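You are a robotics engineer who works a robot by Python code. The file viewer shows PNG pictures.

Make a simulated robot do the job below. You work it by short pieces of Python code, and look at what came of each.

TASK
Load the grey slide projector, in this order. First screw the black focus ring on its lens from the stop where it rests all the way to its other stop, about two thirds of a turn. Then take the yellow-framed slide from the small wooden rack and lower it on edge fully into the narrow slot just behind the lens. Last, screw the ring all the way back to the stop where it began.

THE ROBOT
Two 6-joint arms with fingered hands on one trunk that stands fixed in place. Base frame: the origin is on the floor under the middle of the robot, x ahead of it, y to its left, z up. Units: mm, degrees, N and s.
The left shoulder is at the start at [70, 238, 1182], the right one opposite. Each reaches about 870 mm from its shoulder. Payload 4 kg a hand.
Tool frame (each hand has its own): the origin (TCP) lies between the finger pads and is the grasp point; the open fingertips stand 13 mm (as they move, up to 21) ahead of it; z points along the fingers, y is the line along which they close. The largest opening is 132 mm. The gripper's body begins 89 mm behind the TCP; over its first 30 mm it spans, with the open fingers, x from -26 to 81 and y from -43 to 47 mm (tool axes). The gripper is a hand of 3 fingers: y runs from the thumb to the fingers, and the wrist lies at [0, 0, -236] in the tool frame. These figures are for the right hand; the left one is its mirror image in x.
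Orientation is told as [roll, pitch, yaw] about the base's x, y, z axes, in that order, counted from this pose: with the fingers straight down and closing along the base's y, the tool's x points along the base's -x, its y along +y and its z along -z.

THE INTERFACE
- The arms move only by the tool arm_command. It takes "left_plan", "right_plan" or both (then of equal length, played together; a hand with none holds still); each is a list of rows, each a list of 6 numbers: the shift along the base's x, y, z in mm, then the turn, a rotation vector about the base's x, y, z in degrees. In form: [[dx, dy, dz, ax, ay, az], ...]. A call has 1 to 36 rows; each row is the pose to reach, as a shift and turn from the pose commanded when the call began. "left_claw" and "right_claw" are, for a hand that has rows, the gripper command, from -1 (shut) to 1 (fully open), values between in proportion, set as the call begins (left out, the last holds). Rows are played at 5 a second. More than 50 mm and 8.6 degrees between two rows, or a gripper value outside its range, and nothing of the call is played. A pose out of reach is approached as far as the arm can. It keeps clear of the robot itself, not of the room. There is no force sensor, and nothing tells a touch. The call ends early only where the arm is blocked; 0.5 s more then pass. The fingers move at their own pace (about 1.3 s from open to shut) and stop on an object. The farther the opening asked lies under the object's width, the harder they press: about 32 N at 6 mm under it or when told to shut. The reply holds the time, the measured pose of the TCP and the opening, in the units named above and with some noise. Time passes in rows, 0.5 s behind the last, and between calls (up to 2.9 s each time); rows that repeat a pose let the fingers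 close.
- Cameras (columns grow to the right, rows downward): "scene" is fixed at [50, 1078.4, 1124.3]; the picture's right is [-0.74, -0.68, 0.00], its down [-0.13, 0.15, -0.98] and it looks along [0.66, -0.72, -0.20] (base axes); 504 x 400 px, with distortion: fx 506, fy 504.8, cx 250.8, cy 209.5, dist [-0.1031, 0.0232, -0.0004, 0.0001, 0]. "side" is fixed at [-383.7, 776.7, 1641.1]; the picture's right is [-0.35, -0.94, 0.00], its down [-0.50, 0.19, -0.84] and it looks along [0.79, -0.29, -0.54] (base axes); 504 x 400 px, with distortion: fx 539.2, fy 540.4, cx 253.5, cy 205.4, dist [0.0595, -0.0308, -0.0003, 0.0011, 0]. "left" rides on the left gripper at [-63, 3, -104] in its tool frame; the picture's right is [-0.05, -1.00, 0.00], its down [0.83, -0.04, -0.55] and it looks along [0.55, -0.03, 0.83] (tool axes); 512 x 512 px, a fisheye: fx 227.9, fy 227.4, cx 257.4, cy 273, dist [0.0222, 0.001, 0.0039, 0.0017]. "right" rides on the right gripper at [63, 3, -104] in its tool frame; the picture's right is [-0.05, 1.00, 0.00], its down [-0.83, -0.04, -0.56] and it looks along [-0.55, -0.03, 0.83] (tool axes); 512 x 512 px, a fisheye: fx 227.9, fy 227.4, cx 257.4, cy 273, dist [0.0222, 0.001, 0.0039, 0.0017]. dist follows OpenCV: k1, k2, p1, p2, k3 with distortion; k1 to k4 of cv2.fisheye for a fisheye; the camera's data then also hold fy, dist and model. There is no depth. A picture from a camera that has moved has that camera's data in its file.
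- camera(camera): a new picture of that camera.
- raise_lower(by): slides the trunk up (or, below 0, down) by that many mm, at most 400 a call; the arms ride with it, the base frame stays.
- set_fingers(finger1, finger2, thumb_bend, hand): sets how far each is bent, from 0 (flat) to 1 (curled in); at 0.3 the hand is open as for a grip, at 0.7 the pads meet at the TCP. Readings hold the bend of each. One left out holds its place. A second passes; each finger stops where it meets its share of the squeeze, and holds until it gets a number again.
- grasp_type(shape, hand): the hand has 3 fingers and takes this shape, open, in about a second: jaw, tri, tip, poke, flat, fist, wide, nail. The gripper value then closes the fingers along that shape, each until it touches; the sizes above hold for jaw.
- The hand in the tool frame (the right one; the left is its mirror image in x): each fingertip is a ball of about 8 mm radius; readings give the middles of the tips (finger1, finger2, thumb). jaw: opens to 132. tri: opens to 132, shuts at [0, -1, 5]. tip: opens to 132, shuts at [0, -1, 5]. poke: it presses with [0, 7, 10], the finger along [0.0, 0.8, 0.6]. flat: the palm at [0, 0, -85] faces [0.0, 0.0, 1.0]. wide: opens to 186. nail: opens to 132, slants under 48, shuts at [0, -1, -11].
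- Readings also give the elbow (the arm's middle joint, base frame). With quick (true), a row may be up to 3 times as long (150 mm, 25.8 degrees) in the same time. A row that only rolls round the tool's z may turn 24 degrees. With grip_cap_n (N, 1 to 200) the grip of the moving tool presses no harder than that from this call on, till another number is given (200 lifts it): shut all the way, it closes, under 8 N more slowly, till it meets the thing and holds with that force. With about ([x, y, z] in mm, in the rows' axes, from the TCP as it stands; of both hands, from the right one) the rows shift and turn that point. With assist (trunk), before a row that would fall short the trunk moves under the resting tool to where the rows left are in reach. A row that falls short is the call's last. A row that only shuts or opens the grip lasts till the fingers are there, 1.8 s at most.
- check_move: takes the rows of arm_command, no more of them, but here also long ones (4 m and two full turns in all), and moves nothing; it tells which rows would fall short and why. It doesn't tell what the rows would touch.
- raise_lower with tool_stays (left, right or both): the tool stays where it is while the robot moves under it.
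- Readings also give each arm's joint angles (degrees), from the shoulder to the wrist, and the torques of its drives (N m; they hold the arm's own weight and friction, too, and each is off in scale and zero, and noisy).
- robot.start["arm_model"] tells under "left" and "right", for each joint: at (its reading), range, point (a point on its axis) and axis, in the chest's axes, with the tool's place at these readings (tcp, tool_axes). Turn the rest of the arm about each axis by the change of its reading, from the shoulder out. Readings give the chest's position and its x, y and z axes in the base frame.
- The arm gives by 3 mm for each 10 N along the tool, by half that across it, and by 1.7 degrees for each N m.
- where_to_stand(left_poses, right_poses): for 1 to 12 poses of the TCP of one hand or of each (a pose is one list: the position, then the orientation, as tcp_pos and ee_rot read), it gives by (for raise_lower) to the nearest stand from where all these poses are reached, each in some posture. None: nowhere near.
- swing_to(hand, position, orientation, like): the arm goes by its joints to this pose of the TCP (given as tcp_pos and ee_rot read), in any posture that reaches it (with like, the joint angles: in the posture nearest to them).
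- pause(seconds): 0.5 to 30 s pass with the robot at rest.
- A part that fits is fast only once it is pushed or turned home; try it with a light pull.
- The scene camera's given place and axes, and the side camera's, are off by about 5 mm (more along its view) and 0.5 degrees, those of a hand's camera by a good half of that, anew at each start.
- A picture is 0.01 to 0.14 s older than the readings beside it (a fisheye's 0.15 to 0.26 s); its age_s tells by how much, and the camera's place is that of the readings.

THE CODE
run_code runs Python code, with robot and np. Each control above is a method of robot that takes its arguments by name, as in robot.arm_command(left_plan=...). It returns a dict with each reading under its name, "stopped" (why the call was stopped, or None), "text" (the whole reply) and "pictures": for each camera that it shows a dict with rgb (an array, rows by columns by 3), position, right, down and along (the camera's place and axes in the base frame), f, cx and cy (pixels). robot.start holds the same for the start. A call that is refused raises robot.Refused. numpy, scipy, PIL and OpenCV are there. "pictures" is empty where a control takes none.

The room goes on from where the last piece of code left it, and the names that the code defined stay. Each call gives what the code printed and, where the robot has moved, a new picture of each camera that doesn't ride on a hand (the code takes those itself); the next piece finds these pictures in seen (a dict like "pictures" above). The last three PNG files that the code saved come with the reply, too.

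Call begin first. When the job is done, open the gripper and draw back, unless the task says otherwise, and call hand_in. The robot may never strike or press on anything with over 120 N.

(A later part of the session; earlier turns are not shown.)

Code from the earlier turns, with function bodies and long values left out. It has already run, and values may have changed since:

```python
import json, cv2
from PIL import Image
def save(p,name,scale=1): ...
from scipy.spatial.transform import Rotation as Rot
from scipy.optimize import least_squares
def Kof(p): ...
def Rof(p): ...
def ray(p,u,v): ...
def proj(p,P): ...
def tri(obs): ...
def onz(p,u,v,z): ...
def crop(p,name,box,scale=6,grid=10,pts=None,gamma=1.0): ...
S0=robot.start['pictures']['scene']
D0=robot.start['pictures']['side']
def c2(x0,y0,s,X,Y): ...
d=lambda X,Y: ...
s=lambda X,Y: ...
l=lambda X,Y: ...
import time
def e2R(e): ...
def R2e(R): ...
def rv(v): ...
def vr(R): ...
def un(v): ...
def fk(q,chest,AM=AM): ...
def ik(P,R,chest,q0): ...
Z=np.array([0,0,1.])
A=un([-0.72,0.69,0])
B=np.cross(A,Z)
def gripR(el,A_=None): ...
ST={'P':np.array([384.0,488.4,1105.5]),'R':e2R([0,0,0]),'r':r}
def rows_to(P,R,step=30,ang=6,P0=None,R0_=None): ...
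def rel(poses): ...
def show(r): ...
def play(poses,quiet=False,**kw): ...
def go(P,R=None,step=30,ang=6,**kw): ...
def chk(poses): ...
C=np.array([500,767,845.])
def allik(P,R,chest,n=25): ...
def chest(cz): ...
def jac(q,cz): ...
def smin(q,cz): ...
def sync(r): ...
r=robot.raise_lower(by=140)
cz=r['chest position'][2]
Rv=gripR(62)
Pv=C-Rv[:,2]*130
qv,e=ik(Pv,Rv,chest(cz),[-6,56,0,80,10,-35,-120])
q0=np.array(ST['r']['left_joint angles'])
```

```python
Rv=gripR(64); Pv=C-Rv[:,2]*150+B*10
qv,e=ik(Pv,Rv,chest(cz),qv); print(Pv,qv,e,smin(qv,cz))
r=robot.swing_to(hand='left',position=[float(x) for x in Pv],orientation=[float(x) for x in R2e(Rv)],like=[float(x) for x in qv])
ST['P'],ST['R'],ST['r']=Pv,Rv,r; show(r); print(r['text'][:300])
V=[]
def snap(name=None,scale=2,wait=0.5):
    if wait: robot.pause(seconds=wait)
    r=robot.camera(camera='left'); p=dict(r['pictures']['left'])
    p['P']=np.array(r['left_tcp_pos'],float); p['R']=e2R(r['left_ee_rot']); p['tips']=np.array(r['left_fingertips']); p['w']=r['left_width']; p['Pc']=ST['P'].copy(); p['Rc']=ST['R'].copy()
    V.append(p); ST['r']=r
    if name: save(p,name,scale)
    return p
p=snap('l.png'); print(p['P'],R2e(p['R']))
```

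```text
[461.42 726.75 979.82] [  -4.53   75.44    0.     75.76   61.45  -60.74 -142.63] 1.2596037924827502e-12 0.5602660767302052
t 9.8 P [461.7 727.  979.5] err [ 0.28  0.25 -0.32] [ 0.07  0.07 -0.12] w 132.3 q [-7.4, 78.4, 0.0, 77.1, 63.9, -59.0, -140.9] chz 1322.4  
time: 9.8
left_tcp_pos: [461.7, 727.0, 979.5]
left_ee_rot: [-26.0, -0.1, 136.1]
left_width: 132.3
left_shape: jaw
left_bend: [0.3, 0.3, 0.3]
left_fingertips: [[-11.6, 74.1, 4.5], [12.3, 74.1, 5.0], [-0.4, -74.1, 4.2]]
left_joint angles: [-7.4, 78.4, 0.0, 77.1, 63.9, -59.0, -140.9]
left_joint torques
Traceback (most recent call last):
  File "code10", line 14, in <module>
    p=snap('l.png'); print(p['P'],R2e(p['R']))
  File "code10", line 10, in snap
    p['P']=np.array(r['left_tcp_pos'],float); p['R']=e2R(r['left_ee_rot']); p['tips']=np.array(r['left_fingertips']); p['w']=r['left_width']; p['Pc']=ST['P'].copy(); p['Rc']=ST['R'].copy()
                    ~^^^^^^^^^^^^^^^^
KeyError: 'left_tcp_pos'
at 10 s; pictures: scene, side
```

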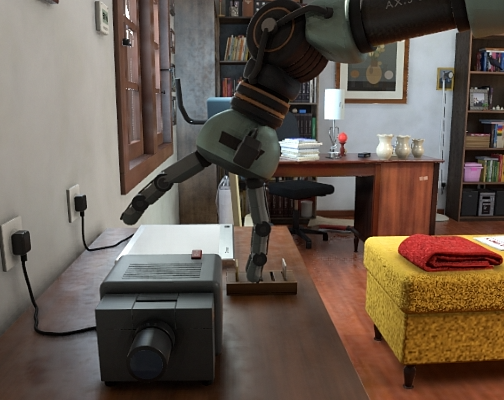

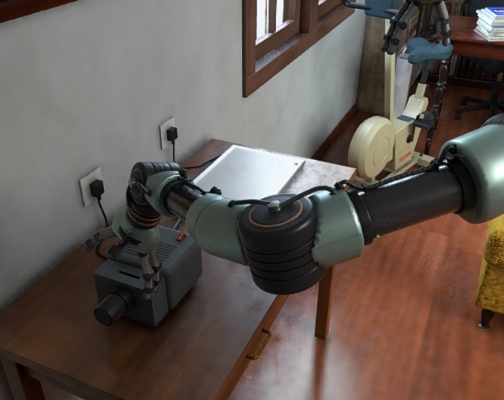

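```python
def snap(name=None,scale=2,wait=0.5):
    r=robot.pause(seconds=wait); ST['r']=r
    p=dict(robot.camera(camera='left')['pictures']['left'])
    p['P']=np.array(r['left_tcp_pos'],float); p['R']=e2R(r['left_ee_rot']); p['tips']=np.array(r['left_fingertips']); p['w']=r['left_width']; p['Pc']=ST['P'].copy(); p['Rc']=ST['R'].copy()
    p['tq']=np.array(r['left_joint torques']); p['q']=np.array(r['left_joint angles'])
    V.append(p)
    if name: save(p,name,scale)
    return p
p=snap('l.png'); print(p['P'],R2e(p['R']), (p['position']-p['P'])@p['R'], p['R'].T@Rof(p))
```

```text
[461.9 727.3 979.5] [-26.   -0.1 136.1] [ -63.43    4.19 -105.28] [[-0.05  0.83  0.55]
 [-1.   -0.04 -0.03]
 [-0.   -0.56  0.83]]
at 11 s; pictures: scene, side, l.png
```

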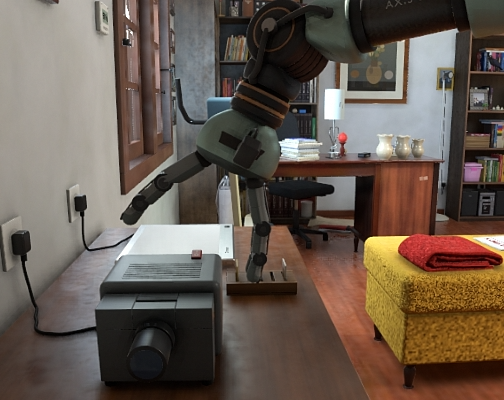

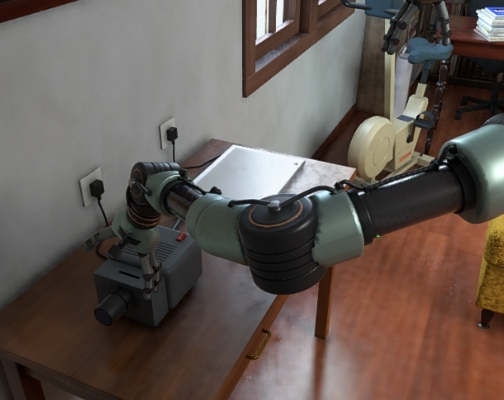

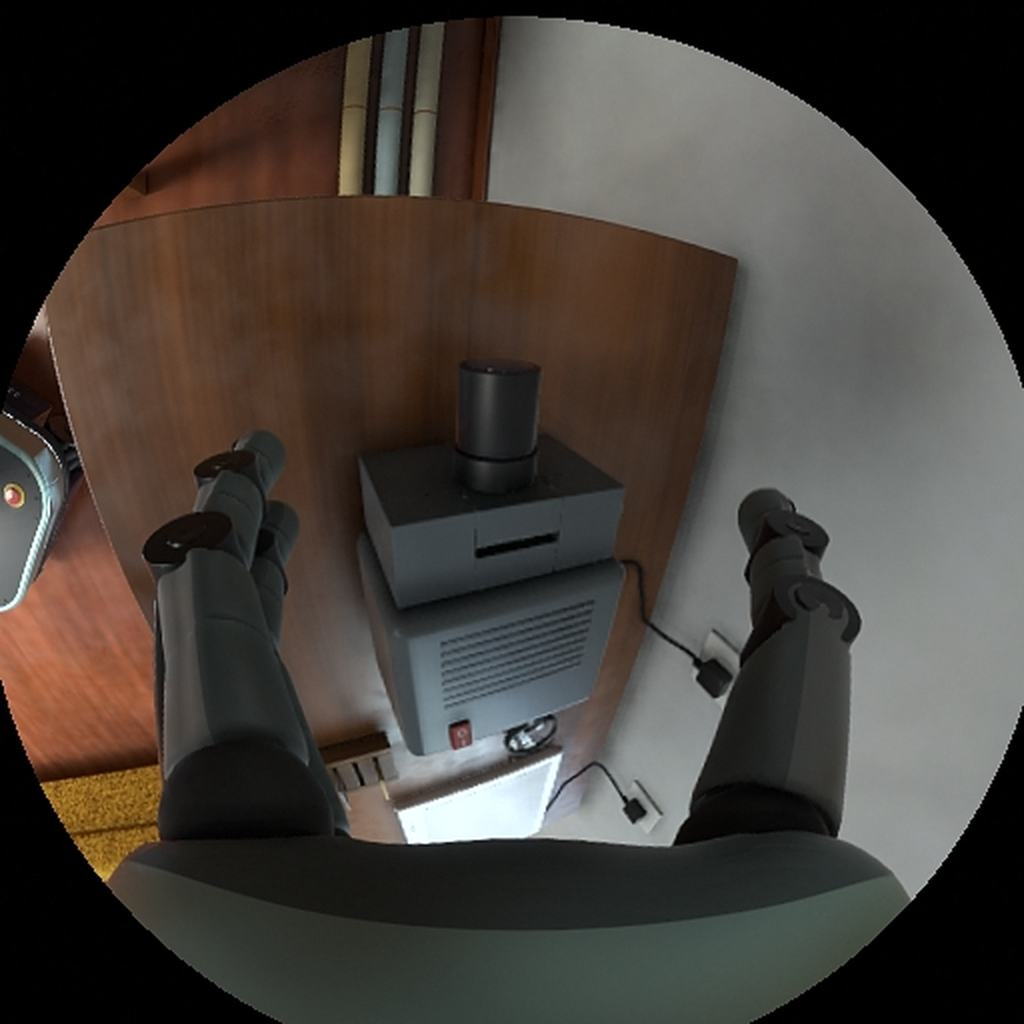

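```python
def handpts(w=132):
    pts=[]
    h=w/2+8
    for x in (-12,12):
        for t in np.linspace(0,1,6): pts.append(([x,h+(45-h)*t*t*0.5+ (8*np.sin(np.pi*t)),5-90*t],12))
    for t in np.linspace(0,1,6): pts.append(([0,-(h+(45-h)*t*t*0.5+(8*np.sin(np.pi*t))),5-90*t],12))
    pts.append(([-63,3,-104],22)); pts.append(([0,0,-125],48)); pts.append(([0,0,-180],45)); pts.append(([0,0,-236],50))
    return np.array([p for p,_ in pts],float),np.array([r for _,r in pts],float)
GEO={'O':C-A*45,'A':A,'B':B,'tz':772}
def boxd(q,lo_,hi_): return np.linalg.norm(np.maximum(np.maximum(np.array(lo_)-q,q-np.array(hi_)),0),axis=1)
def clear(P,R,w=132,lens=True):
    hp,hr=handpts(w); W=P+hp@R.T; q=(W-GEO['O'])@np.array([GEO['A'],GEO['B'],Z]).T
    d=[boxd(q,(-56,-75,-80),(0,75,36)),boxd(q,(-210,-82,-80),(-54,82,62)),W[:,2]-GEO['tz']]
    if lens: d.append(boxd(q,(0,-25,-25),(75,25,25)))
    return (np.min(d,axis=0)-hr).min()
def sim(poses,q=None,cz=None,w=132,lens=True):
    q=np.array(ST['r']['left_joint angles']) if q is None else q; cz=ST['r']['chest position'][2] if cz is None else cz
    me=0; ms=9; mc=999; mj=0
    for P,R in poses:
        q2,e=ik(P,R,chest(cz),q); mj=max(mj,np.abs(q2-q).max()); q=q2; me=max(me,e); ms=min(ms,smin(q,cz)); mc=min(mc,clear(P,R,w,lens))
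    return q,round(me,1),round(ms,2),round(mc,0),round(mj,0)
views=[(C-gripR(60)[:,2]*85,gripR(60)),
       (C-gripR(40)[:,2]*75+Z*10,gripR(40)),
       (C-gripR(25)[:,2]*75+Z*15,gripR(25)),
       (C-gripR(45)[:,2]*80+Z*30-A*0,rv([0,0,-25])@gripR(45)),
       (C-gripR(55)[:,2]*110+Z*50-A*110,gripR(55)),
       (C-gripR(55)[:,2]*110+Z*60-A*120,rv([0,0,30])@gripR(55)),
       (C-gripR(60)[:,2]*100+Z*50-A*60,rv(B*20)@gripR(60)),
       ]
Pp,Rp=ST['P'],ST['R']; q=None
for P,R in views:
    o=sim(rows_to(P,R,P0=Pp,R0_=Rp),q); q=o[0]; print(P.round(0),o); Pp,Rp=P,R
```

```text
[471. 736. 919.] (array([   1.2 ,   63.19,    0.  ,   68.9 ,   48.35,  -55.86, -146.76]), np.float64(0.0), np.float64(0.73), np.float64(32.0), np.float64(7.0))
[460. 726. 903.] (array([ -19.41,   64.9 ,    0.  ,   82.16,   15.24,  -36.93, -106.73]), np.float64(0.0), np.float64(0.94), np.float64(30.0), np.float64(12.0))
[453. 718. 892.] (array([-21.14,  55.07,   0.  ,  81.69, -24.19, -34.8 , -80.6 ]), np.float64(0.0), np.float64(1.02), np.float64(26.0), np.float64(13.0))
[461. 726. 932.] (array([ -44.01,   89.99,    0.  ,   75.56,   85.01,   -3.1 , -160.39]), np.float64(2.8), np.float64(0.0), np.float64(30.0), np.float64(99.0))
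[536. 645. 985.] (array([-52.23, 123.37,   0.  ,  86.43,  64.57, -25.32, -83.97]), np.float64(2.5), np.float64(0.0), np.float64(30.0), np.float64(34.0))
[543. 638. 995.] (array([-61.14, 139.94,   0.  ,  77.69,  92.44, -37.21, -69.27]), np.float64(0.0), np.float64(0.73), np.float64(37.0), np.float64(7.0))
[509. 689. 982.] (array([ -61.02,  131.66,    0.  ,   76.25,   85.75,  -35.93, -106.81]), np.float64(0.0), np.float64(0.82), np.float64(34.0), np.float64(6.0))
at 11 s; pictures: none, as the robot has not moved
```

```python
def safe_go(P,R,minc=15,w=132,lens=True,step=25,ang=4,**kw):
    ps=rows_to(P,R,step,ang); o=sim(ps,w=w,lens=lens)
    if o[1]>.5 or o[2]<.25 or o[3]<minc:
        print('NOT moving',o); return None
    return play(ps,**kw)
for i,(P,R) in enumerate(views[:3]):
    if safe_go(P,R) is None: break
    p=snap(); print((p['position']-p['P'])@p['R'],vr(p['R'].T@Rof(p)))
    crop(p,'v%d.png'%i,(130,130,390,390),4,grid=20,gamma=.6)
```

```text
t 11.7 P [470.3 736.5 918.4] err [-0.29  0.18 -0.21] [-0.21 -0.07 -0.12] w 132.3 q [-0.5, 65.0, 0.0, 70.3, 50.0, -55.3, -145.6] chz 1322.5  
[ -63.69    3.68 -103.76] [-26.01  27.2  -90.13]
t 13.9 P [459.1 725.8 903. ] err [-1.15  0.28 -0.21] [-0.    0.   -0.02] w 132.3 q [-21.2, 66.8, 0.0, 83.4, 14.8, -36.9, -103.8] chz 1321.8  
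[ -62.75    4.54 -102.96] [-25.94  27.39 -90.09]
t 16.3 P [452.1 718.4 891.1] err [-0.87  0.48 -0.6 ] [-0.14 -0.   -0.02] w 132.3 q [-22.4, 56.5, 0.0, 82.8, -23.9, -35.5, -79.1] chz 1321.8  
[ -65.3     2.79 -104.1 ] [-25.93  27.3  -90.06]
at 17 s; pictures: scene, side, v0.png, v1.png, v2.png
```

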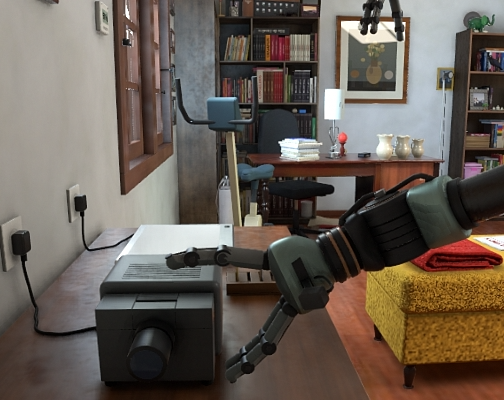

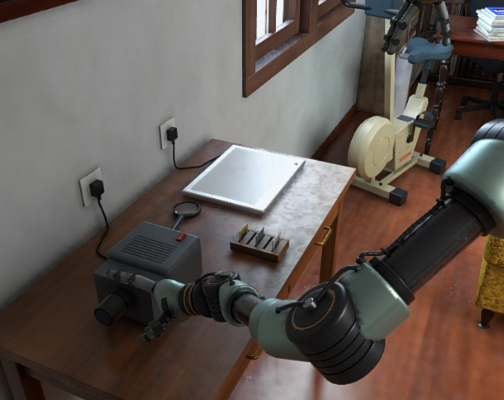

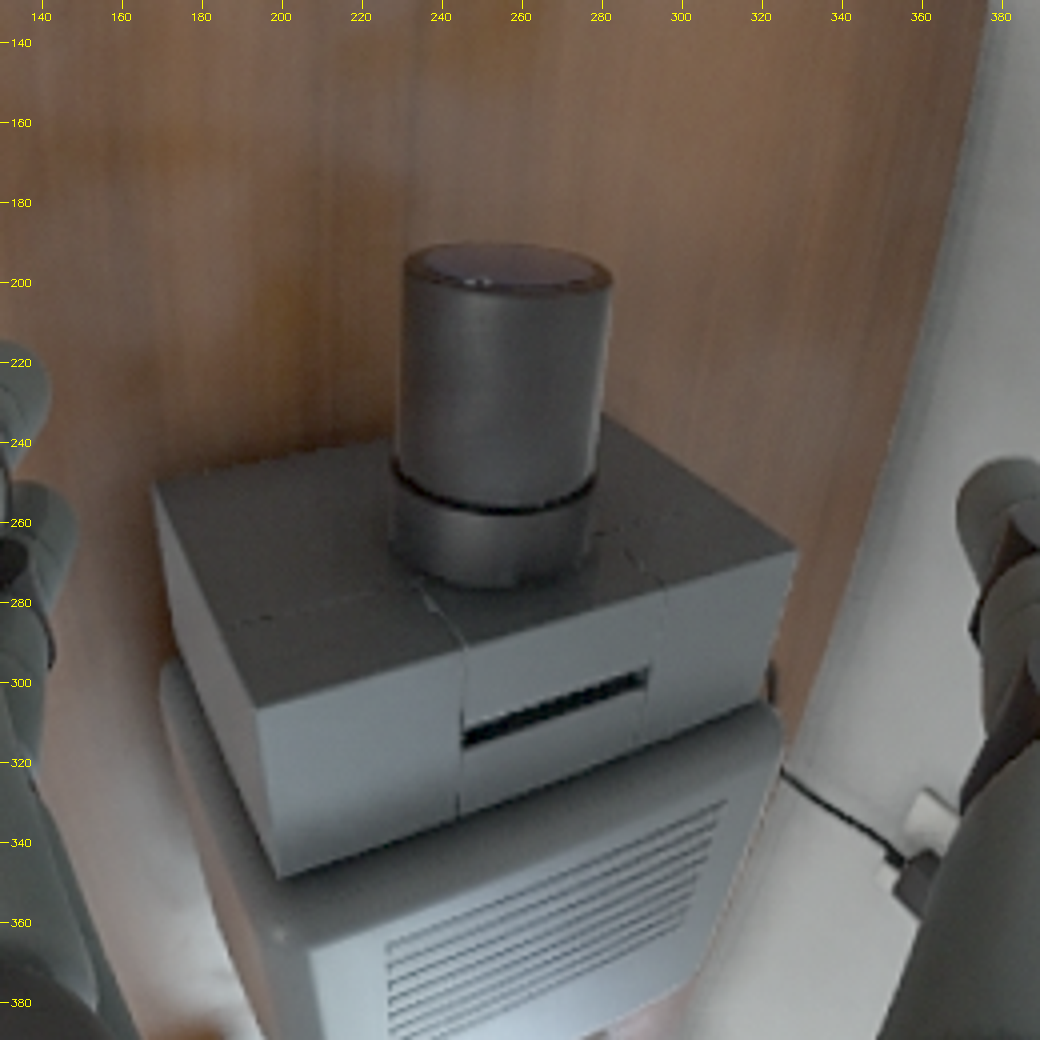

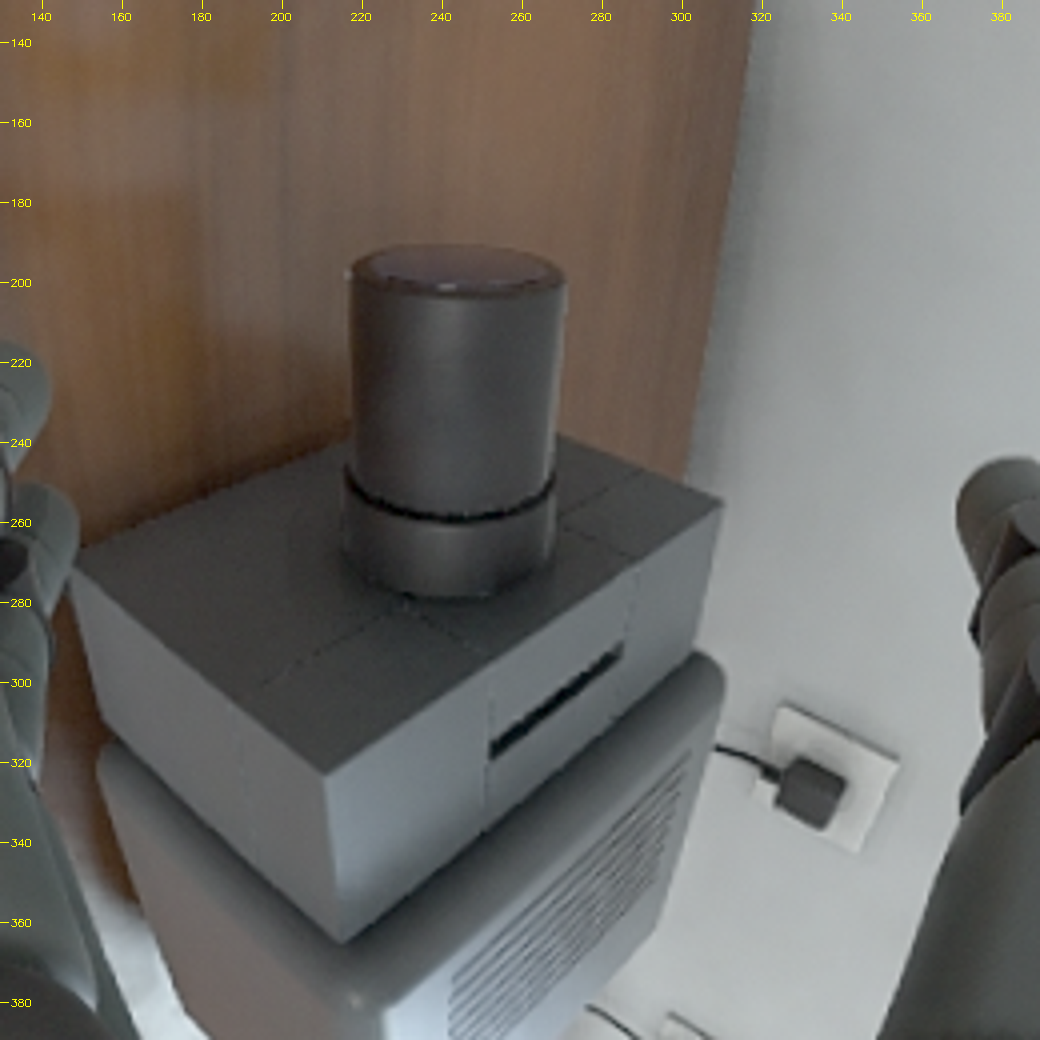

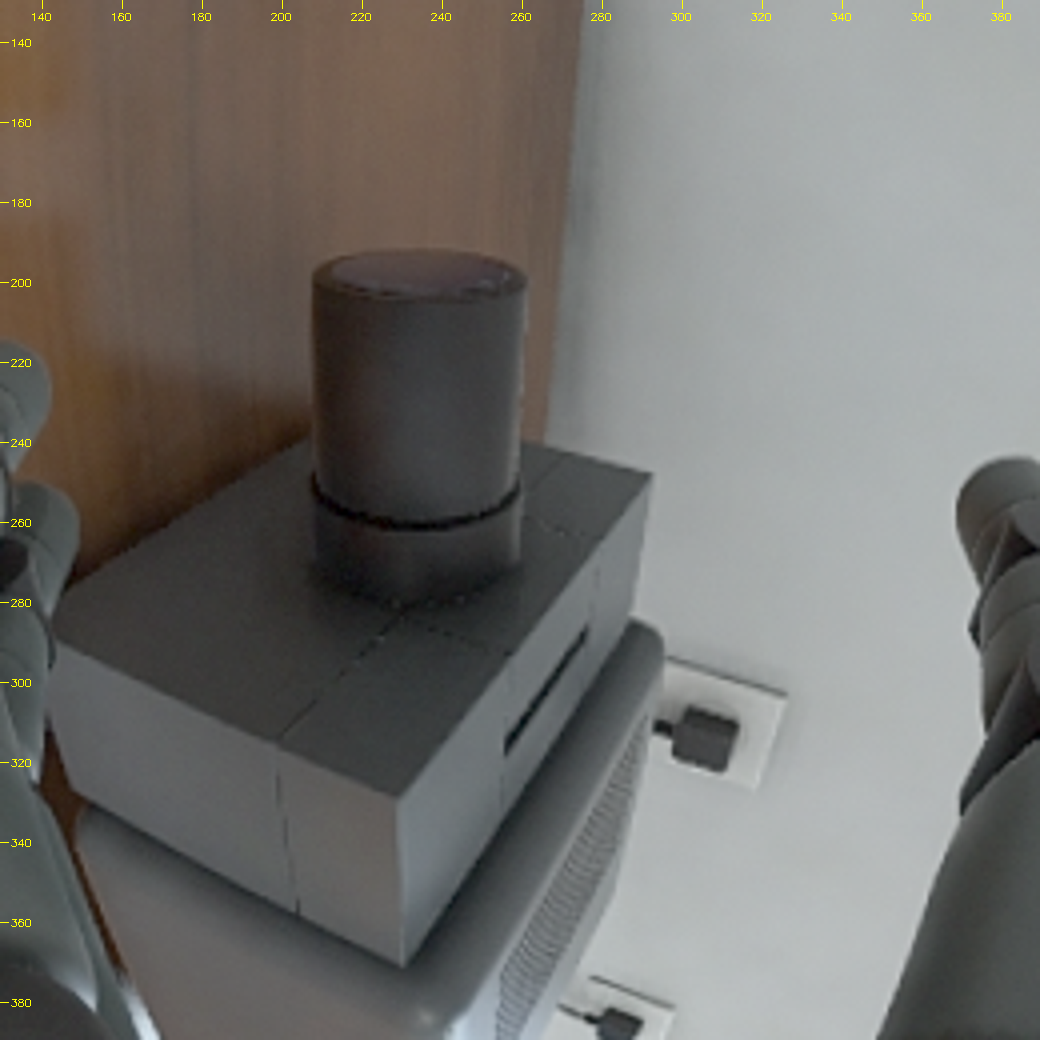

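```python
views2=[(C-gripR(35)[:,2]*85+Z*15+A*10,rv([0,0,18])@gripR(35)),
        (C-gripR(50)[:,2]*100+Z*15-A*45,rv([0,0,30])@gripR(50)),
        (C-gripR(55)[:,2]*100+Z*30-A*90,rv(B*-20)@gripR(55)),
        (C-gripR(60)[:,2]*100+Z*20-A*70,gripR(62)),
        (C-gripR(60)[:,2]*90+Z*0-A*10,rv([0,0,-12])@gripR(62)),
       ]
Pp,Rp=ST['P'],ST['R']; q=None
for P,R in views2:
    o=sim(rows_to(P,R,P0=Pp,R0_=Rp),q); q=o[0]; print(P.round(0),o); Pp,Rp=P,R
```

```text
[445. 724. 909.] (array([-12.24,  55.65,   0.  ,  85.3 ,  -0.89, -57.34, -94.62]), np.float64(0.0), np.float64(1.29), np.float64(28.0), np.float64(8.0))
[488. 689. 937.] (array([  11.09,   47.68,    0.  ,   78.98,    9.33,  -79.08, -109.47]), np.float64(0.0), np.float64(1.33), np.float64(16.0), np.float64(6.0))
[525. 663. 957.] (array([  -8.91,   70.09,    0.  ,   81.58,   59.64,  -40.06, -129.01]), np.float64(0.0), np.float64(0.85), np.float64(15.0), np.float64(9.0))
[516. 682. 952.] (array([  12.11,   56.82,    0.  ,   74.32,   39.3 ,  -70.17, -144.55]), np.float64(0.0), np.float64(0.94), np.float64(21.0), np.float64(9.0))
[476. 728. 923.] (array([   1.33,   64.87,    0.  ,   67.04,   58.6 ,  -54.76, -163.8 ]), np.float64(0.0), np.float64(0.93), np.float64(28.0), np.float64(8.0))
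at 17 s; pictures: none, as the robot has not moved
```

```python
views2[1]=(views2[1][0]+Z*15,views2[1][1]); views2[2]=(views2[2][0]+Z*15,views2[2][1]); views2[3]=(views2[3][0]+Z*8,views2[3][1])
ims=[]
for i,(P,R) in enumerate(views2):
    if safe_go(P,R) is None: break
    p=snap(); ims.append(p['rgb'])
Image.fromarray(np.vstack([np.hstack(ims[:3]),np.hstack(ims[3:]+[ims[0]*0]*(6-len(ims)))])).save('m.png')
```

```text
t 18.4 P [444.4 724.3 909.9] err [-0.2   0.65  1.15] [-0.22 -0.   -0.12] w 132.3 q [-13.3, 57.1, 0.0, 86.3, 0.1, -57.5, -93.6] chz 1321.8  
t 20.3 P [489.5 689.7 951.7] err [1.49 0.24 0.1 ] [-0.1   0.02 -0.12] w 132.3 q [10.7, 50.2, 0.0, 81.8, 11.7, -81.3, -109.0] chz 1322.2  
t 23.8 P [525.4 662.1 972.7] err [ 0.11 -1.22  0.78] [0.14 0.01 0.02] w 132.3 q [-13.4, 76.6, 0.0, 84.4, 62.4, -37.3, -124.0] chz 1322.2  
t 25.8 P [516.1 682.6 960. ] err [0.16 0.13 0.4 ] [-0.14 -0.   -0.12] w 132.3 q [10.9, 59.2, 0.0, 76.7, 41.3, -70.7, -143.0] chz 1322.2  
t 28.1 P [477.2 726.4 921.8] err [ 1.12 -1.19 -1.14] [-0.19  0.11 -0.22] w 132.3 q [0.0, 66.2, 0.0, 68.4, 59.6, -54.6, -162.7] chz 1322.2
at 29 s; pictures: scene, side, m.png
```

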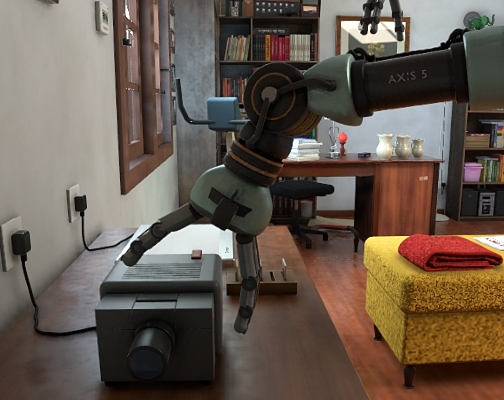

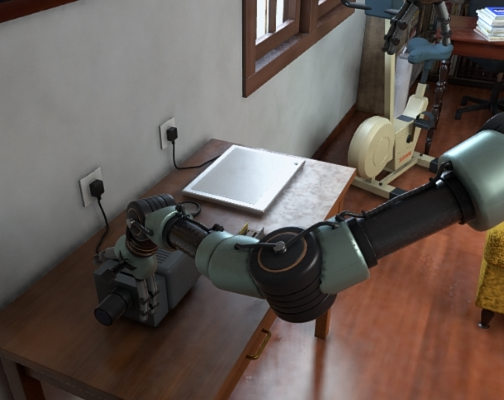

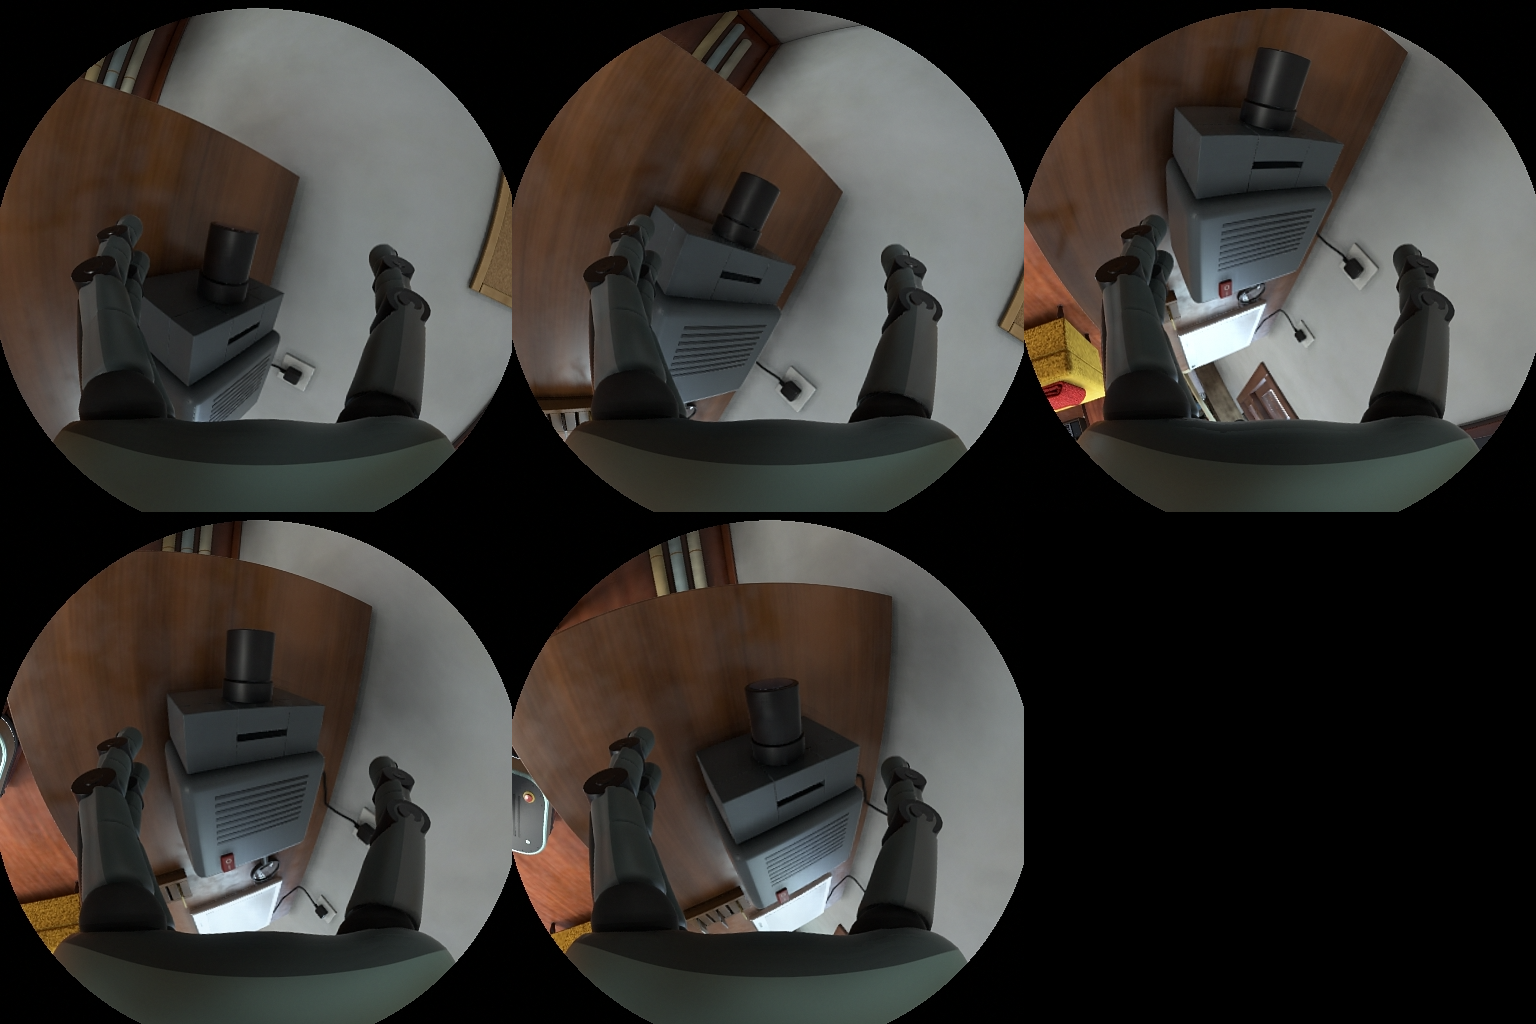

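```python
Rm0=Rot.from_matrix([p['R'].T@Rof(p) for p in V]).mean().as_matrix(); tm0=np.mean([(p['position']-p['P'])@p['R'] for p in V],axis=0); print(tm0,Rm0)
tm0=np.array([-63,3,-104.])
HE={'t':tm0.copy(),'R':Rm0.copy()}
def cam(p,he=None,dv=None):
    he=HE if he is None else he
    P,R=p['P'],p['R']
    if dv is not None: P=P+dv[:3]; R=rv(dv[3:])@R
    Rc=R@he['R']; q=dict(p); q['position']=P+R@he['t']; q['right'],q['down'],q['along']=Rc.T; return q
k=lambda X,Y:c2(130,130,4,X,Y); h=lambda X,Y:c2(0,0,2,X,Y)
obs={'FTN':[(0,h(392,527)),(1,k(258,709)),(2,k(328,775)),(3,k(397,798))],
'FTF':[(0,h(624,488)),(1,k(797,549)),(2,k(724,503)),(3,k(653,474))],
'BTN':[(0,h(399,608)),(1,k(279,878)),(2,k(342,943)),(3,k(403,967))],
'FBN':[(0,h(359,456)),(1,k(154,483))],
'SN':[(0,h(476,554)),(1,k(463,740)),(2,k(491,751)),(3,k(506,747))],
'SF':[(0,h(559,537)),(1,k(648,675)),(2,k(622,649)),(3,k(587,632))],
'LF':[(1,k(508,269)),(2,k(458,271)),(3,k(420,276))]}
T={}
for n,o in obs.items():
    T[n],e=tri([(cam(V[i]),)+uv for i,uv in o]); print(n,T[n],e)
b=un(T['FTF']-T['FTN']); print(b,np.linalg.norm(T['FTF']-T['FTN']),un(T['FTN']-T['BTN']),np.linalg.norm(T['FTN']-T['BTN']))
```

```text
[ -63.76    4.06 -103.56] [[-0.05  0.83  0.55]
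 [-1.   -0.04 -0.03]
 [ 0.   -0.56  0.83]]
FTN [492.43 676.78 874.04] [0.92 0.2  0.08 0.8 ]
FTF [594.89 781.   874.73] [0.22 0.53 0.66 0.15]
BTN [529.25 638.35 874.51] [1.13 0.33 0.34 1.08]
FBN [489.83 677.85 775.79] [0. 0.]
SN [543.63 691.19 874.92] [0.39 0.44 0.67 0.55]
SF [583.6  729.02 873.75] [1.   0.62 0.77 1.49]
LF [494.46 777.96 835.32] [0.4  0.85 0.45]
[0.7  0.71 0.  ] 146.15225845014666 [-0.69  0.72 -0.01] 53.22453803448528
at 29 s; pictures: none, as the robot has not moved
```

```python
from scipy.ndimage import map_coordinates, gaussian_filter
O0=(T['FTN']+T['FTF'])/2
M=dict(ox=O0[0],oy=O0[1],oz=874.5,yaw=135.6,hw=73.,dp=53.,h=99.,sa=-26.,sw=2.5,sl=27.,sb=0.,lb=0.,lz=-39.,rr=22.,a1=70.,a0=21.)
def frame(M):
    a=np.array([np.cos(np.radians(M['yaw'])),np.sin(np.radians(M['yaw'])),0]); return np.array([M['ox'],M['oy'],M['oz']]),np.array([a,np.cross(a,Z),Z])
def seg(p,q,n=12,m=.1): 
    t=np.linspace(m,1-m,n)[:,None]; p=np.array(p,float); q=np.array(q,float); return p+(q-p)*t,np.tile(un(q-p),(n,1))
def model(M,cpos):
    O,F=frame(M); c=F@(cpos-O); hw,dp,hh=M['hw'],M['dp'],M['h']; E={}
    E['ft']=seg((0,-hw,0),(0,hw,0),24,.04); E['nt']=seg((0,-hw,0),(-dp,-hw,0)); E['fart']=seg((0,hw,0),(-dp,hw,0),10,.15)
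    E['fn']=seg((0,-hw,0),(0,-hw,-hh)); E['ff']=seg((0,hw,0),(0,hw,-hh)); E['fb']=seg((0,-hw,-hh),(0,hw,-hh),16); E['nb']=seg((0,-hw,-hh),(-dp,-hw,-hh),8)
    sa,sw,sl,sb=M['sa'],M['sw'],M['sl'],M['sb']
    E['s1']=seg((sa+sw,sb-sl,0),(sa+sw,sb+sl,0)); E['s2']=seg((sa-sw,sb-sl,0),(sa-sw,sb+sl,0))
    E['s3']=seg((sa-sw,sb-sl,0),(sa+sw,sb-sl,0),2,.4); E['s4']=seg((sa-sw,sb+sl,0),(sa+sw,sb+sl,0),2,.4)
    ce=np.array([0,M['lb'],M['lz']]); v=c-ce; ph=np.arctan2(v[2],v[1]); dl=np.arccos(M['rr']/np.hypot(v[1],v[2]))
    for nm,sg in (('r1',1),('r2',-1)):
        u=np.array([0,np.cos(ph+sg*dl),np.sin(ph+sg*dl)])*M['rr']+ce
        E[nm]=seg(u+[M['a0']+4,0,0],u+[M['a1'],0,0],14)
    def arc(a,t): return ce+np.c_[t*0+a,np.cos(t)*M['rr'],np.sin(t)*M['rr']],np.c_[t*0,-np.sin(t),np.cos(t)]
    E['rf']=arc(M['a1'],ph+(np.pi if c[0]>M['a1'] else 0)+np.linspace(-1.1,1.1,14))
    E['gap']=arc(M['a0'],ph+np.linspace(-.9,.9,12))
    return {k_:(O+p@F,t@F,p) for k_,(p,t) in E.items()},c
def visible(M,name,pl,c):
    vis=np.ones(len(pl),bool)
    if name in('r1','r2','rf','gap'): return vis
    for t in np.linspace(.01,.6,80):
        q=pl+(c-pl)*t
        vis&=~((q[:,0]>0)&(q[:,0]<M['a1']+3)&(np.hypot(q[:,1]-M['lb'],q[:,2]-M['lz'])<M['rr']+5))
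        vis&=~((q[:,0]<-.2)&(q[:,0]>-M['dp'])&(np.abs(q[:,1])<M['hw']-.2)&(q[:,2]<-.2)&(q[:,2]>-M['h']))
    return vis
HM=np.zeros((512,512),np.uint8)
cv2.fillPoly(HM,[np.array([(65,270),(110,210),(146,210),(154,260),(150,330),(180,410),(335,410),(368,310),(364,240),(400,236),(436,300),(436,415),(512,430),(512,512),(0,512),(0,430),(74,415)],np.int32)],1)
def gray(p):
    if 'g' not in p: p['g']=gaussian_filter(np.sqrt(np.asarray(p['rgb'],float)/255)*255,(.6,.6,0))
    return p['g']
def edge_search(p,uv,n,rad,ridge=False,pol=0):
    g=gray(p); s_=np.arange(-rad,rad+.01,.1); out=[];tn=np.c_[-n[:,1],n[:,0]]
    prof=0
    for o in (-1,0,1):
        X=uv[:,None,:]+n[:,None,:]*s_[None,:,None]+o*tn[:,None,:]
        prof=prof+np.stack([map_coordinates(g[...,c_],[X[...,1],X[...,0]],order=3,mode='nearest',prefilter=True) for c_ in range(3)],-1)/3
    if ridge: sc=-prof.mean(-1); sc=sc-sc.min(1,keepdims=True)
    else:
        d_=np.gradient(prof,axis=1)*10
        sc=np.linalg.norm(d_,axis=-1)/1.73 if pol==0 else pol*d_.mean(-1)
    j=sc.argmax(1); ok=(j>0)&(j<len(s_)-1)&(sc.max(1)>2.5)
    return s_[j],ok,sc.max(1)
def collect(M,cams,rad,mask=True,names=None):
    Ob=[]
    for q in cams:
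        E,c=model(M,q['position']); o={}
        for nm,(W,Tn,pl_) in E.items():
            if names and nm not in names: continue
            uv=proj(q,W); t=proj(q,W+Tn*.5)-uv; t/=np.linalg.norm(t,axis=1)[:,None]; n=np.c_[-t[:,1],t[:,0]]
            pol=0
            if nm in('s1','s2','s3','s4'):
                O,F=frame(M); cc=proj(q,O+np.array([M['sa'],M['sb'],0])@F)[0]; pol=np.sign(((uv-cc)*n).sum(1).mean())
            s_,ok,st=edge_search(q,uv,n,rad,ridge=nm=='gap',pol=pol)
            ui=np.clip(uv.round().astype(int),0,511)
            ok&=visible(M,nm,pl_,c)
            if mask is True: ok&=HM[ui[:,1],ui[:,0]]==0
            elif mask is not False: ok&=mask[ui[:,1],ui[:,0]]==0
            o[nm]=(uv+n*s_[:,None],n,ok)
        Ob.append(o)
    return Ob
def resid(M,cams,Ob):
    out=[]
    for q,o in zip(cams,Ob):
        E,c=model(M,q['position'])
        W=np.vstack([E[nm][0][o[nm][2]] for nm in o]); U=np.vstack([o[nm][0][o[nm][2]] for nm in o]); N=np.vstack([o[nm][1][o[nm][2]] for nm in o])
        out.append(((proj(q,W)-U)*N).sum(1))
    return np.concatenate(out)
def overlay(M,q,o=None,box=(130,130,390,390),sc=3):
    x0,y0,x1,y1=box; a=(255*(np.asarray(q['rgb'])/255.)**.6).astype(np.uint8)
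    im=np.array(Image.fromarray(a).crop(box).resize(((x1-x0)*sc,(y1-y0)*sc),Image.BICUBIC))
    E,c=model(M,q['position'])
    for nm,(W,_,_) in E.items():
        for i,(u,v) in enumerate(proj(q,W)):
            good=o is None or (nm in o and o[nm][2][i])
            cv2.circle(im,(int((u-x0+.5)*sc),int((v-y0+.5)*sc)),1,(0,255,0) if good else (255,0,0),-1)
    return im
for p in V: gray(p)
keys=list(M); NV=9; DV=np.zeros((NV,6))
def unpack(x):
    m=dict(zip(keys,x[:len(keys)])); n=len(keys)
    he={'t':tm0+x[n:n+3],'R':rv(x[n+3:n+6])@Rm0}; dv=x[n+6:].reshape(-1,6); return m,he,dv
x=np.r_[[M[k_] for k_ in keys],np.zeros(6),DV.ravel()]
t0=time.time()
for rad in (4,2.5,1.5):
    M,HE,DV=unpack(x); Ob=collect(M,[cam(V[i],HE,DV[i]) for i in range(NV)],rad)
    def f(x):
        m,he,dv=unpack(x); n=len(keys)
        r_=resid(m,[cam(V[i],he,dv[i]) for i in range(NV)],Ob)/.4
        r_=np.sign(r_)*np.sqrt(np.log1p(r_**2))
        return np.r_[r_,x[n:n+3]/2.5,x[n+3:n+6]/.3,(dv/[.5,.5,.5,.08,.08,.08]).ravel()]
    s_=least_squares(f,x,max_nfev=12); x=s_.x
    M,HE,DV=unpack(x); r_=resid(M,[cam(V[i],HE,DV[i]) for i in range(NV)],Ob)
    print(rad,np.median(np.abs(r_)),{k_:round(float(v),2) for k_,v in M.items()},x[len(keys):len(keys)+6],time.time()-t0)
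print(DV); print(np.sqrt(np.diag(np.linalg.inv(s_.jac.T@s_.jac)))[:len(keys)+6])
Image.fromarray(np.hstack([overlay(M,cam(V[i],HE,DV[i]),Ob[i]) for i in (1,3)])).save('m.png')
```

```text
4 0.19909094173350877 {'ox': 548.67, 'oy': 725.23, 'oz': 872.24, 'yaw': 134.71, 'hw': 75.94, 'dp': 131.38, 'h': 104.39, 'sa': -27.11, 'sw': 2.81, 'sl': 27.86, 'sb': -0.34, 'lb': -1.16, 'lz': -39.99, 'rr': 23.18, 'a1': 71.12, 'a0': 20.49} [ 4.02  2.16 -0.18  0.16  0.17  0.16] 20.280861854553223
2.5 0.16202289493005373 {'ox': 548.1, 'oy': 724.6, 'oz': 872.76, 'yaw': 134.83, 'hw': 74.97, 'dp': 120.29, 'h': 103.16, 'sa': -27.59, 'sw': 3.28, 'sl': 27.53, 'sb': 0.02, 'lb': -0.62, 'lz': -39.88, 'rr': 23.06, 'a1': 70.6, 'a0': 20.29} [3.79 1.88 0.41 0.07 0.39 0.06] 36.53798484802246
1.5 0.17153532518176096 {'ox': 548.11, 'oy': 724.59, 'oz': 872.68, 'yaw': 134.79, 'hw': 74.96, 'dp': 144.68, 'h': 103.06, 'sa': -27.6, 'sw': 3.29, 'sl': 27.53, 'sb': -0.02, 'lb': -0.64, 'lz': -39.94, 'rr': 23.04, 'a1': 70.56, 'a0': 20.25} [3.66 2.06 0.58 0.09 0.43 0.04] 54.760977268218994
[[-0.05 -0.27  0.52  0.01  0.01 -0.02]
 [ 0.09  0.37  0.27  0.03 -0.01  0.04]
 [ 1.15 -0.63 -0.18 -0.03 -0.06 -0.03]
 [ 0.05 -0.08 -0.36  0.01  0.01 -0.01]
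 [-0.22  0.15 -0.81 -0.05  0.03  0.02]
 [-0.87  0.63  0.1   0.    0.05 -0.02]
 [ 0.39  0.86 -0.17  0.01 -0.02  0.05]
 [-0.08 -0.72  0.23 -0.06 -0.04  0.01]
 [-0.47 -0.31  0.39  0.02  0.01 -0.05]]
[ 0.73  0.69  0.8   0.14  0.32 44.11  0.46  0.12  0.05  0.16  0.15  0.15  0.21  0.1   0.29  0.12  0.85  0.73  0.79  0.05  0.09  0.11]
at 29 s; pictures: m.png
```

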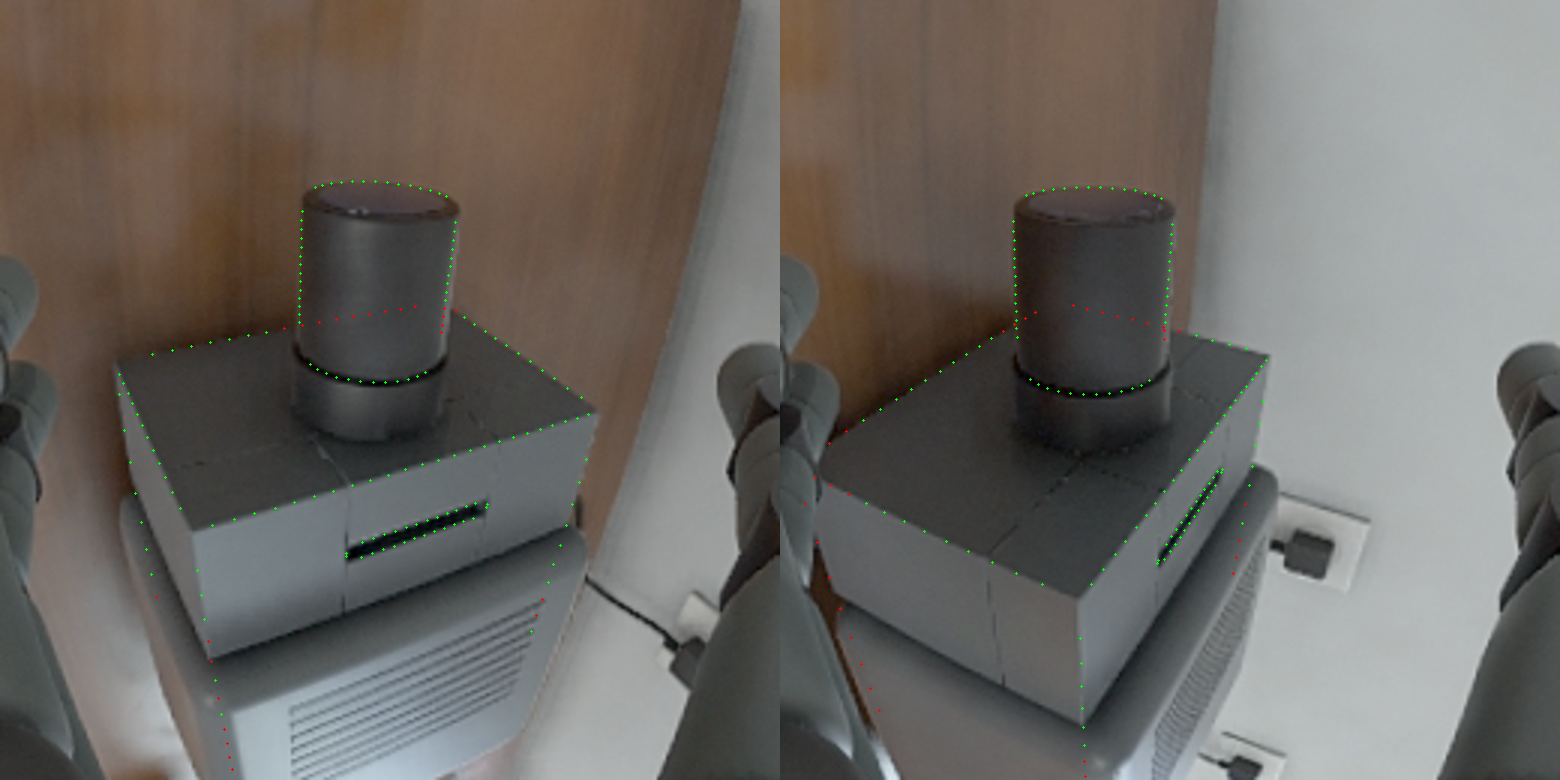

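```python
x[keys.index('dp')]=55
for rad in (2,1.5):
    M,HE,DV=unpack(x); Ob=collect(M,[cam(V[i],HE,DV[i]) for i in range(NV)],rad)
    def f(x):
        m,he,dv=unpack(x); n=len(keys); pr=[(m['dp']-55)*10,m['lb']/.2]; m['dp']=55
        r_=resid(m,[cam(V[i],he,dv[i]) for i in range(NV)],Ob)/.4
        r_=np.sign(r_)*np.sqrt(np.log1p(r_**2))
        return np.r_[r_,pr,x[n:n+3]/2.5,x[n+3:n+6]/.3,(dv/[.5,.5,.5,.08,.08,.08]).ravel()]
    s_=least_squares(f,x,max_nfev=12); x=s_.x
    M,HE,DV=unpack(x); r_=resid(M,[cam(V[i],HE,DV[i]) for i in range(NV)],Ob)
    print(rad,np.median(np.abs(r_)),{k_:round(float(v),2) for k_,v in M.items()},x[len(keys):len(keys)+6])
def ballpts(q,Pb,r=8,n=24):
    d=un(Pb-q['position']); u=un(np.cross(d,[.3,.2,1])); v=np.cross(d,u); t=np.linspace(0,2*np.pi,n,endpoint=False)[:,None]
    return proj(q,Pb+r*(np.cos(t)*u+np.sin(t)*v))
p=V[3]; q=cam(p)
pts=np.vstack([ballpts(q,p['P']+p['R']@t) for t in p['tips']])
crop(p,'a.png',(95,200,175,290),9,pts=pts,gamma=.6); crop(p,'b.png',(350,225,430,315),9,pts=pts,gamma=.6)
Image.fromarray(np.hstack([np.array(Image.open('a.png')),np.array(Image.open('b.png'))])).save('m.png')
import os; os.remove('a.png'); os.remove('b.png')
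```

```text
2 0.1642134608872405 {'ox': 548.41, 'oy': 724.8, 'oz': 872.81, 'yaw': 134.82, 'hw': 75.2, 'dp': 55.0, 'h': 103.42, 'sa': -27.57, 'sw': 3.28, 'sl': 27.55, 'sb': -0.13, 'lb': -0.52, 'lz': -40.16, 'rr': 23.11, 'a1': 70.6, 'a0': 20.17} [4.11 1.99 0.38 0.14 0.31 0.03]
1.5 0.1873263174688675 {'ox': 548.35, 'oy': 724.78, 'oz': 872.74, 'yaw': 134.82, 'hw': 75.19, 'dp': 55.0, 'h': 103.42, 'sa': -27.58, 'sw': 3.28, 'sl': 27.55, 'sb': -0.12, 'lb': -0.52, 'lz': -40.16, 'rr': 23.1, 'a1': 70.59, 'a0': 20.16} [4.09 2.06 0.4  0.13 0.31 0.03]
at 29 s; pictures: m.png
```

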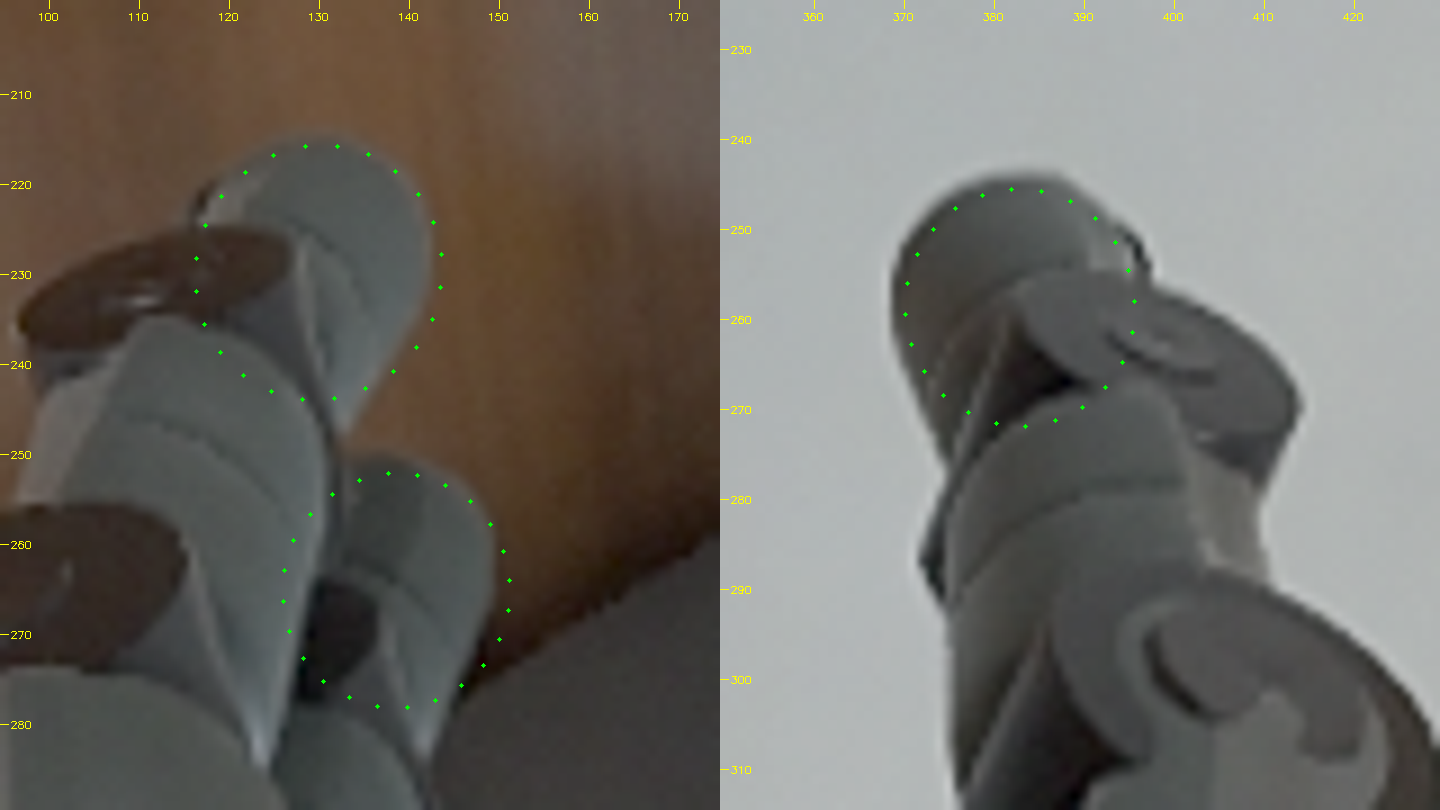

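```python
O,F=frame(M); A,B=F[0].copy(),F[1].copy(); C=O+A*45.5+Z*M['lz']+B*-0.2; print(C,A,B)
cams=[cam(V[i],HE,DV[i]) for i in range(9)]
tc,e=tri([(cams[0],368.7,129.2),(cams[4],298.5,176.5),(cams[5],329.5,191.5),(cams[7],371.5,93.5),(cams[8],379.5,84.5)]); print('table corner',tc,e,F@(tc-O))
GEO.update(O=C-A*45.5,A=A,B=B,tz=tc[2])
def hold(n=2,**kw): return play([(ST['P'],ST['R'])]*n,quiet=True,**kw)
def claw(w): return float(np.clip(w/66-1,-1,1))
safe_go(C-gripR(60)[:,2]*100,gripR(60))
for w in (80,64,46):
    r=hold(3,left_claw=claw(w)); r=robot.pause(seconds=.5); print(w,r['left_width'],r['left_fingertips'],r['left_bend'])
p=snap('l.png')
sc=robot.camera(camera='scene')['pictures']['scene']; crop(sc,'s.png',(90,160,330,400),4,grid=20,gamma=.6)
```

```text
[516.14 756.92 832.57] [-0.7   0.71  0.  ] [ 0.71  0.7  -0.  ]
table corner [ 628.22 1053.04  752.96] [0.92 0.14 2.23 1.83 1.35] [ 176.56  288.03 -119.77]
t 29.7 P [480.7 720.5 919.9] err [ 0.03 -1.17  0.72] [-0.    0.   -0.02] w 132.3 q [0.7, 63.4, 0.0, 72.2, 47.6, -56.9, -145.3] chz 1322.2  
80 78.2 [[-12.0, 46.6, 5.0], [12.3, 47.1, 5.3], [0.2, -48.7, 3.6]] [0.46, 0.46, 0.47]
64 63.3 [[-12.4, 40.5, 3.8], [11.5, 41.0, 5.1], [0.0, -41.2, 3.8]] [0.51, 0.51, 0.51]
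46 44.9 [[-11.6, 30.5, 5.7], [12.1, 30.6, 6.2], [-0.1, -31.9, 4.1]] [0.56, 0.56, 0.56]
at 37 s; pictures: scene, side, l.png, s.png
```

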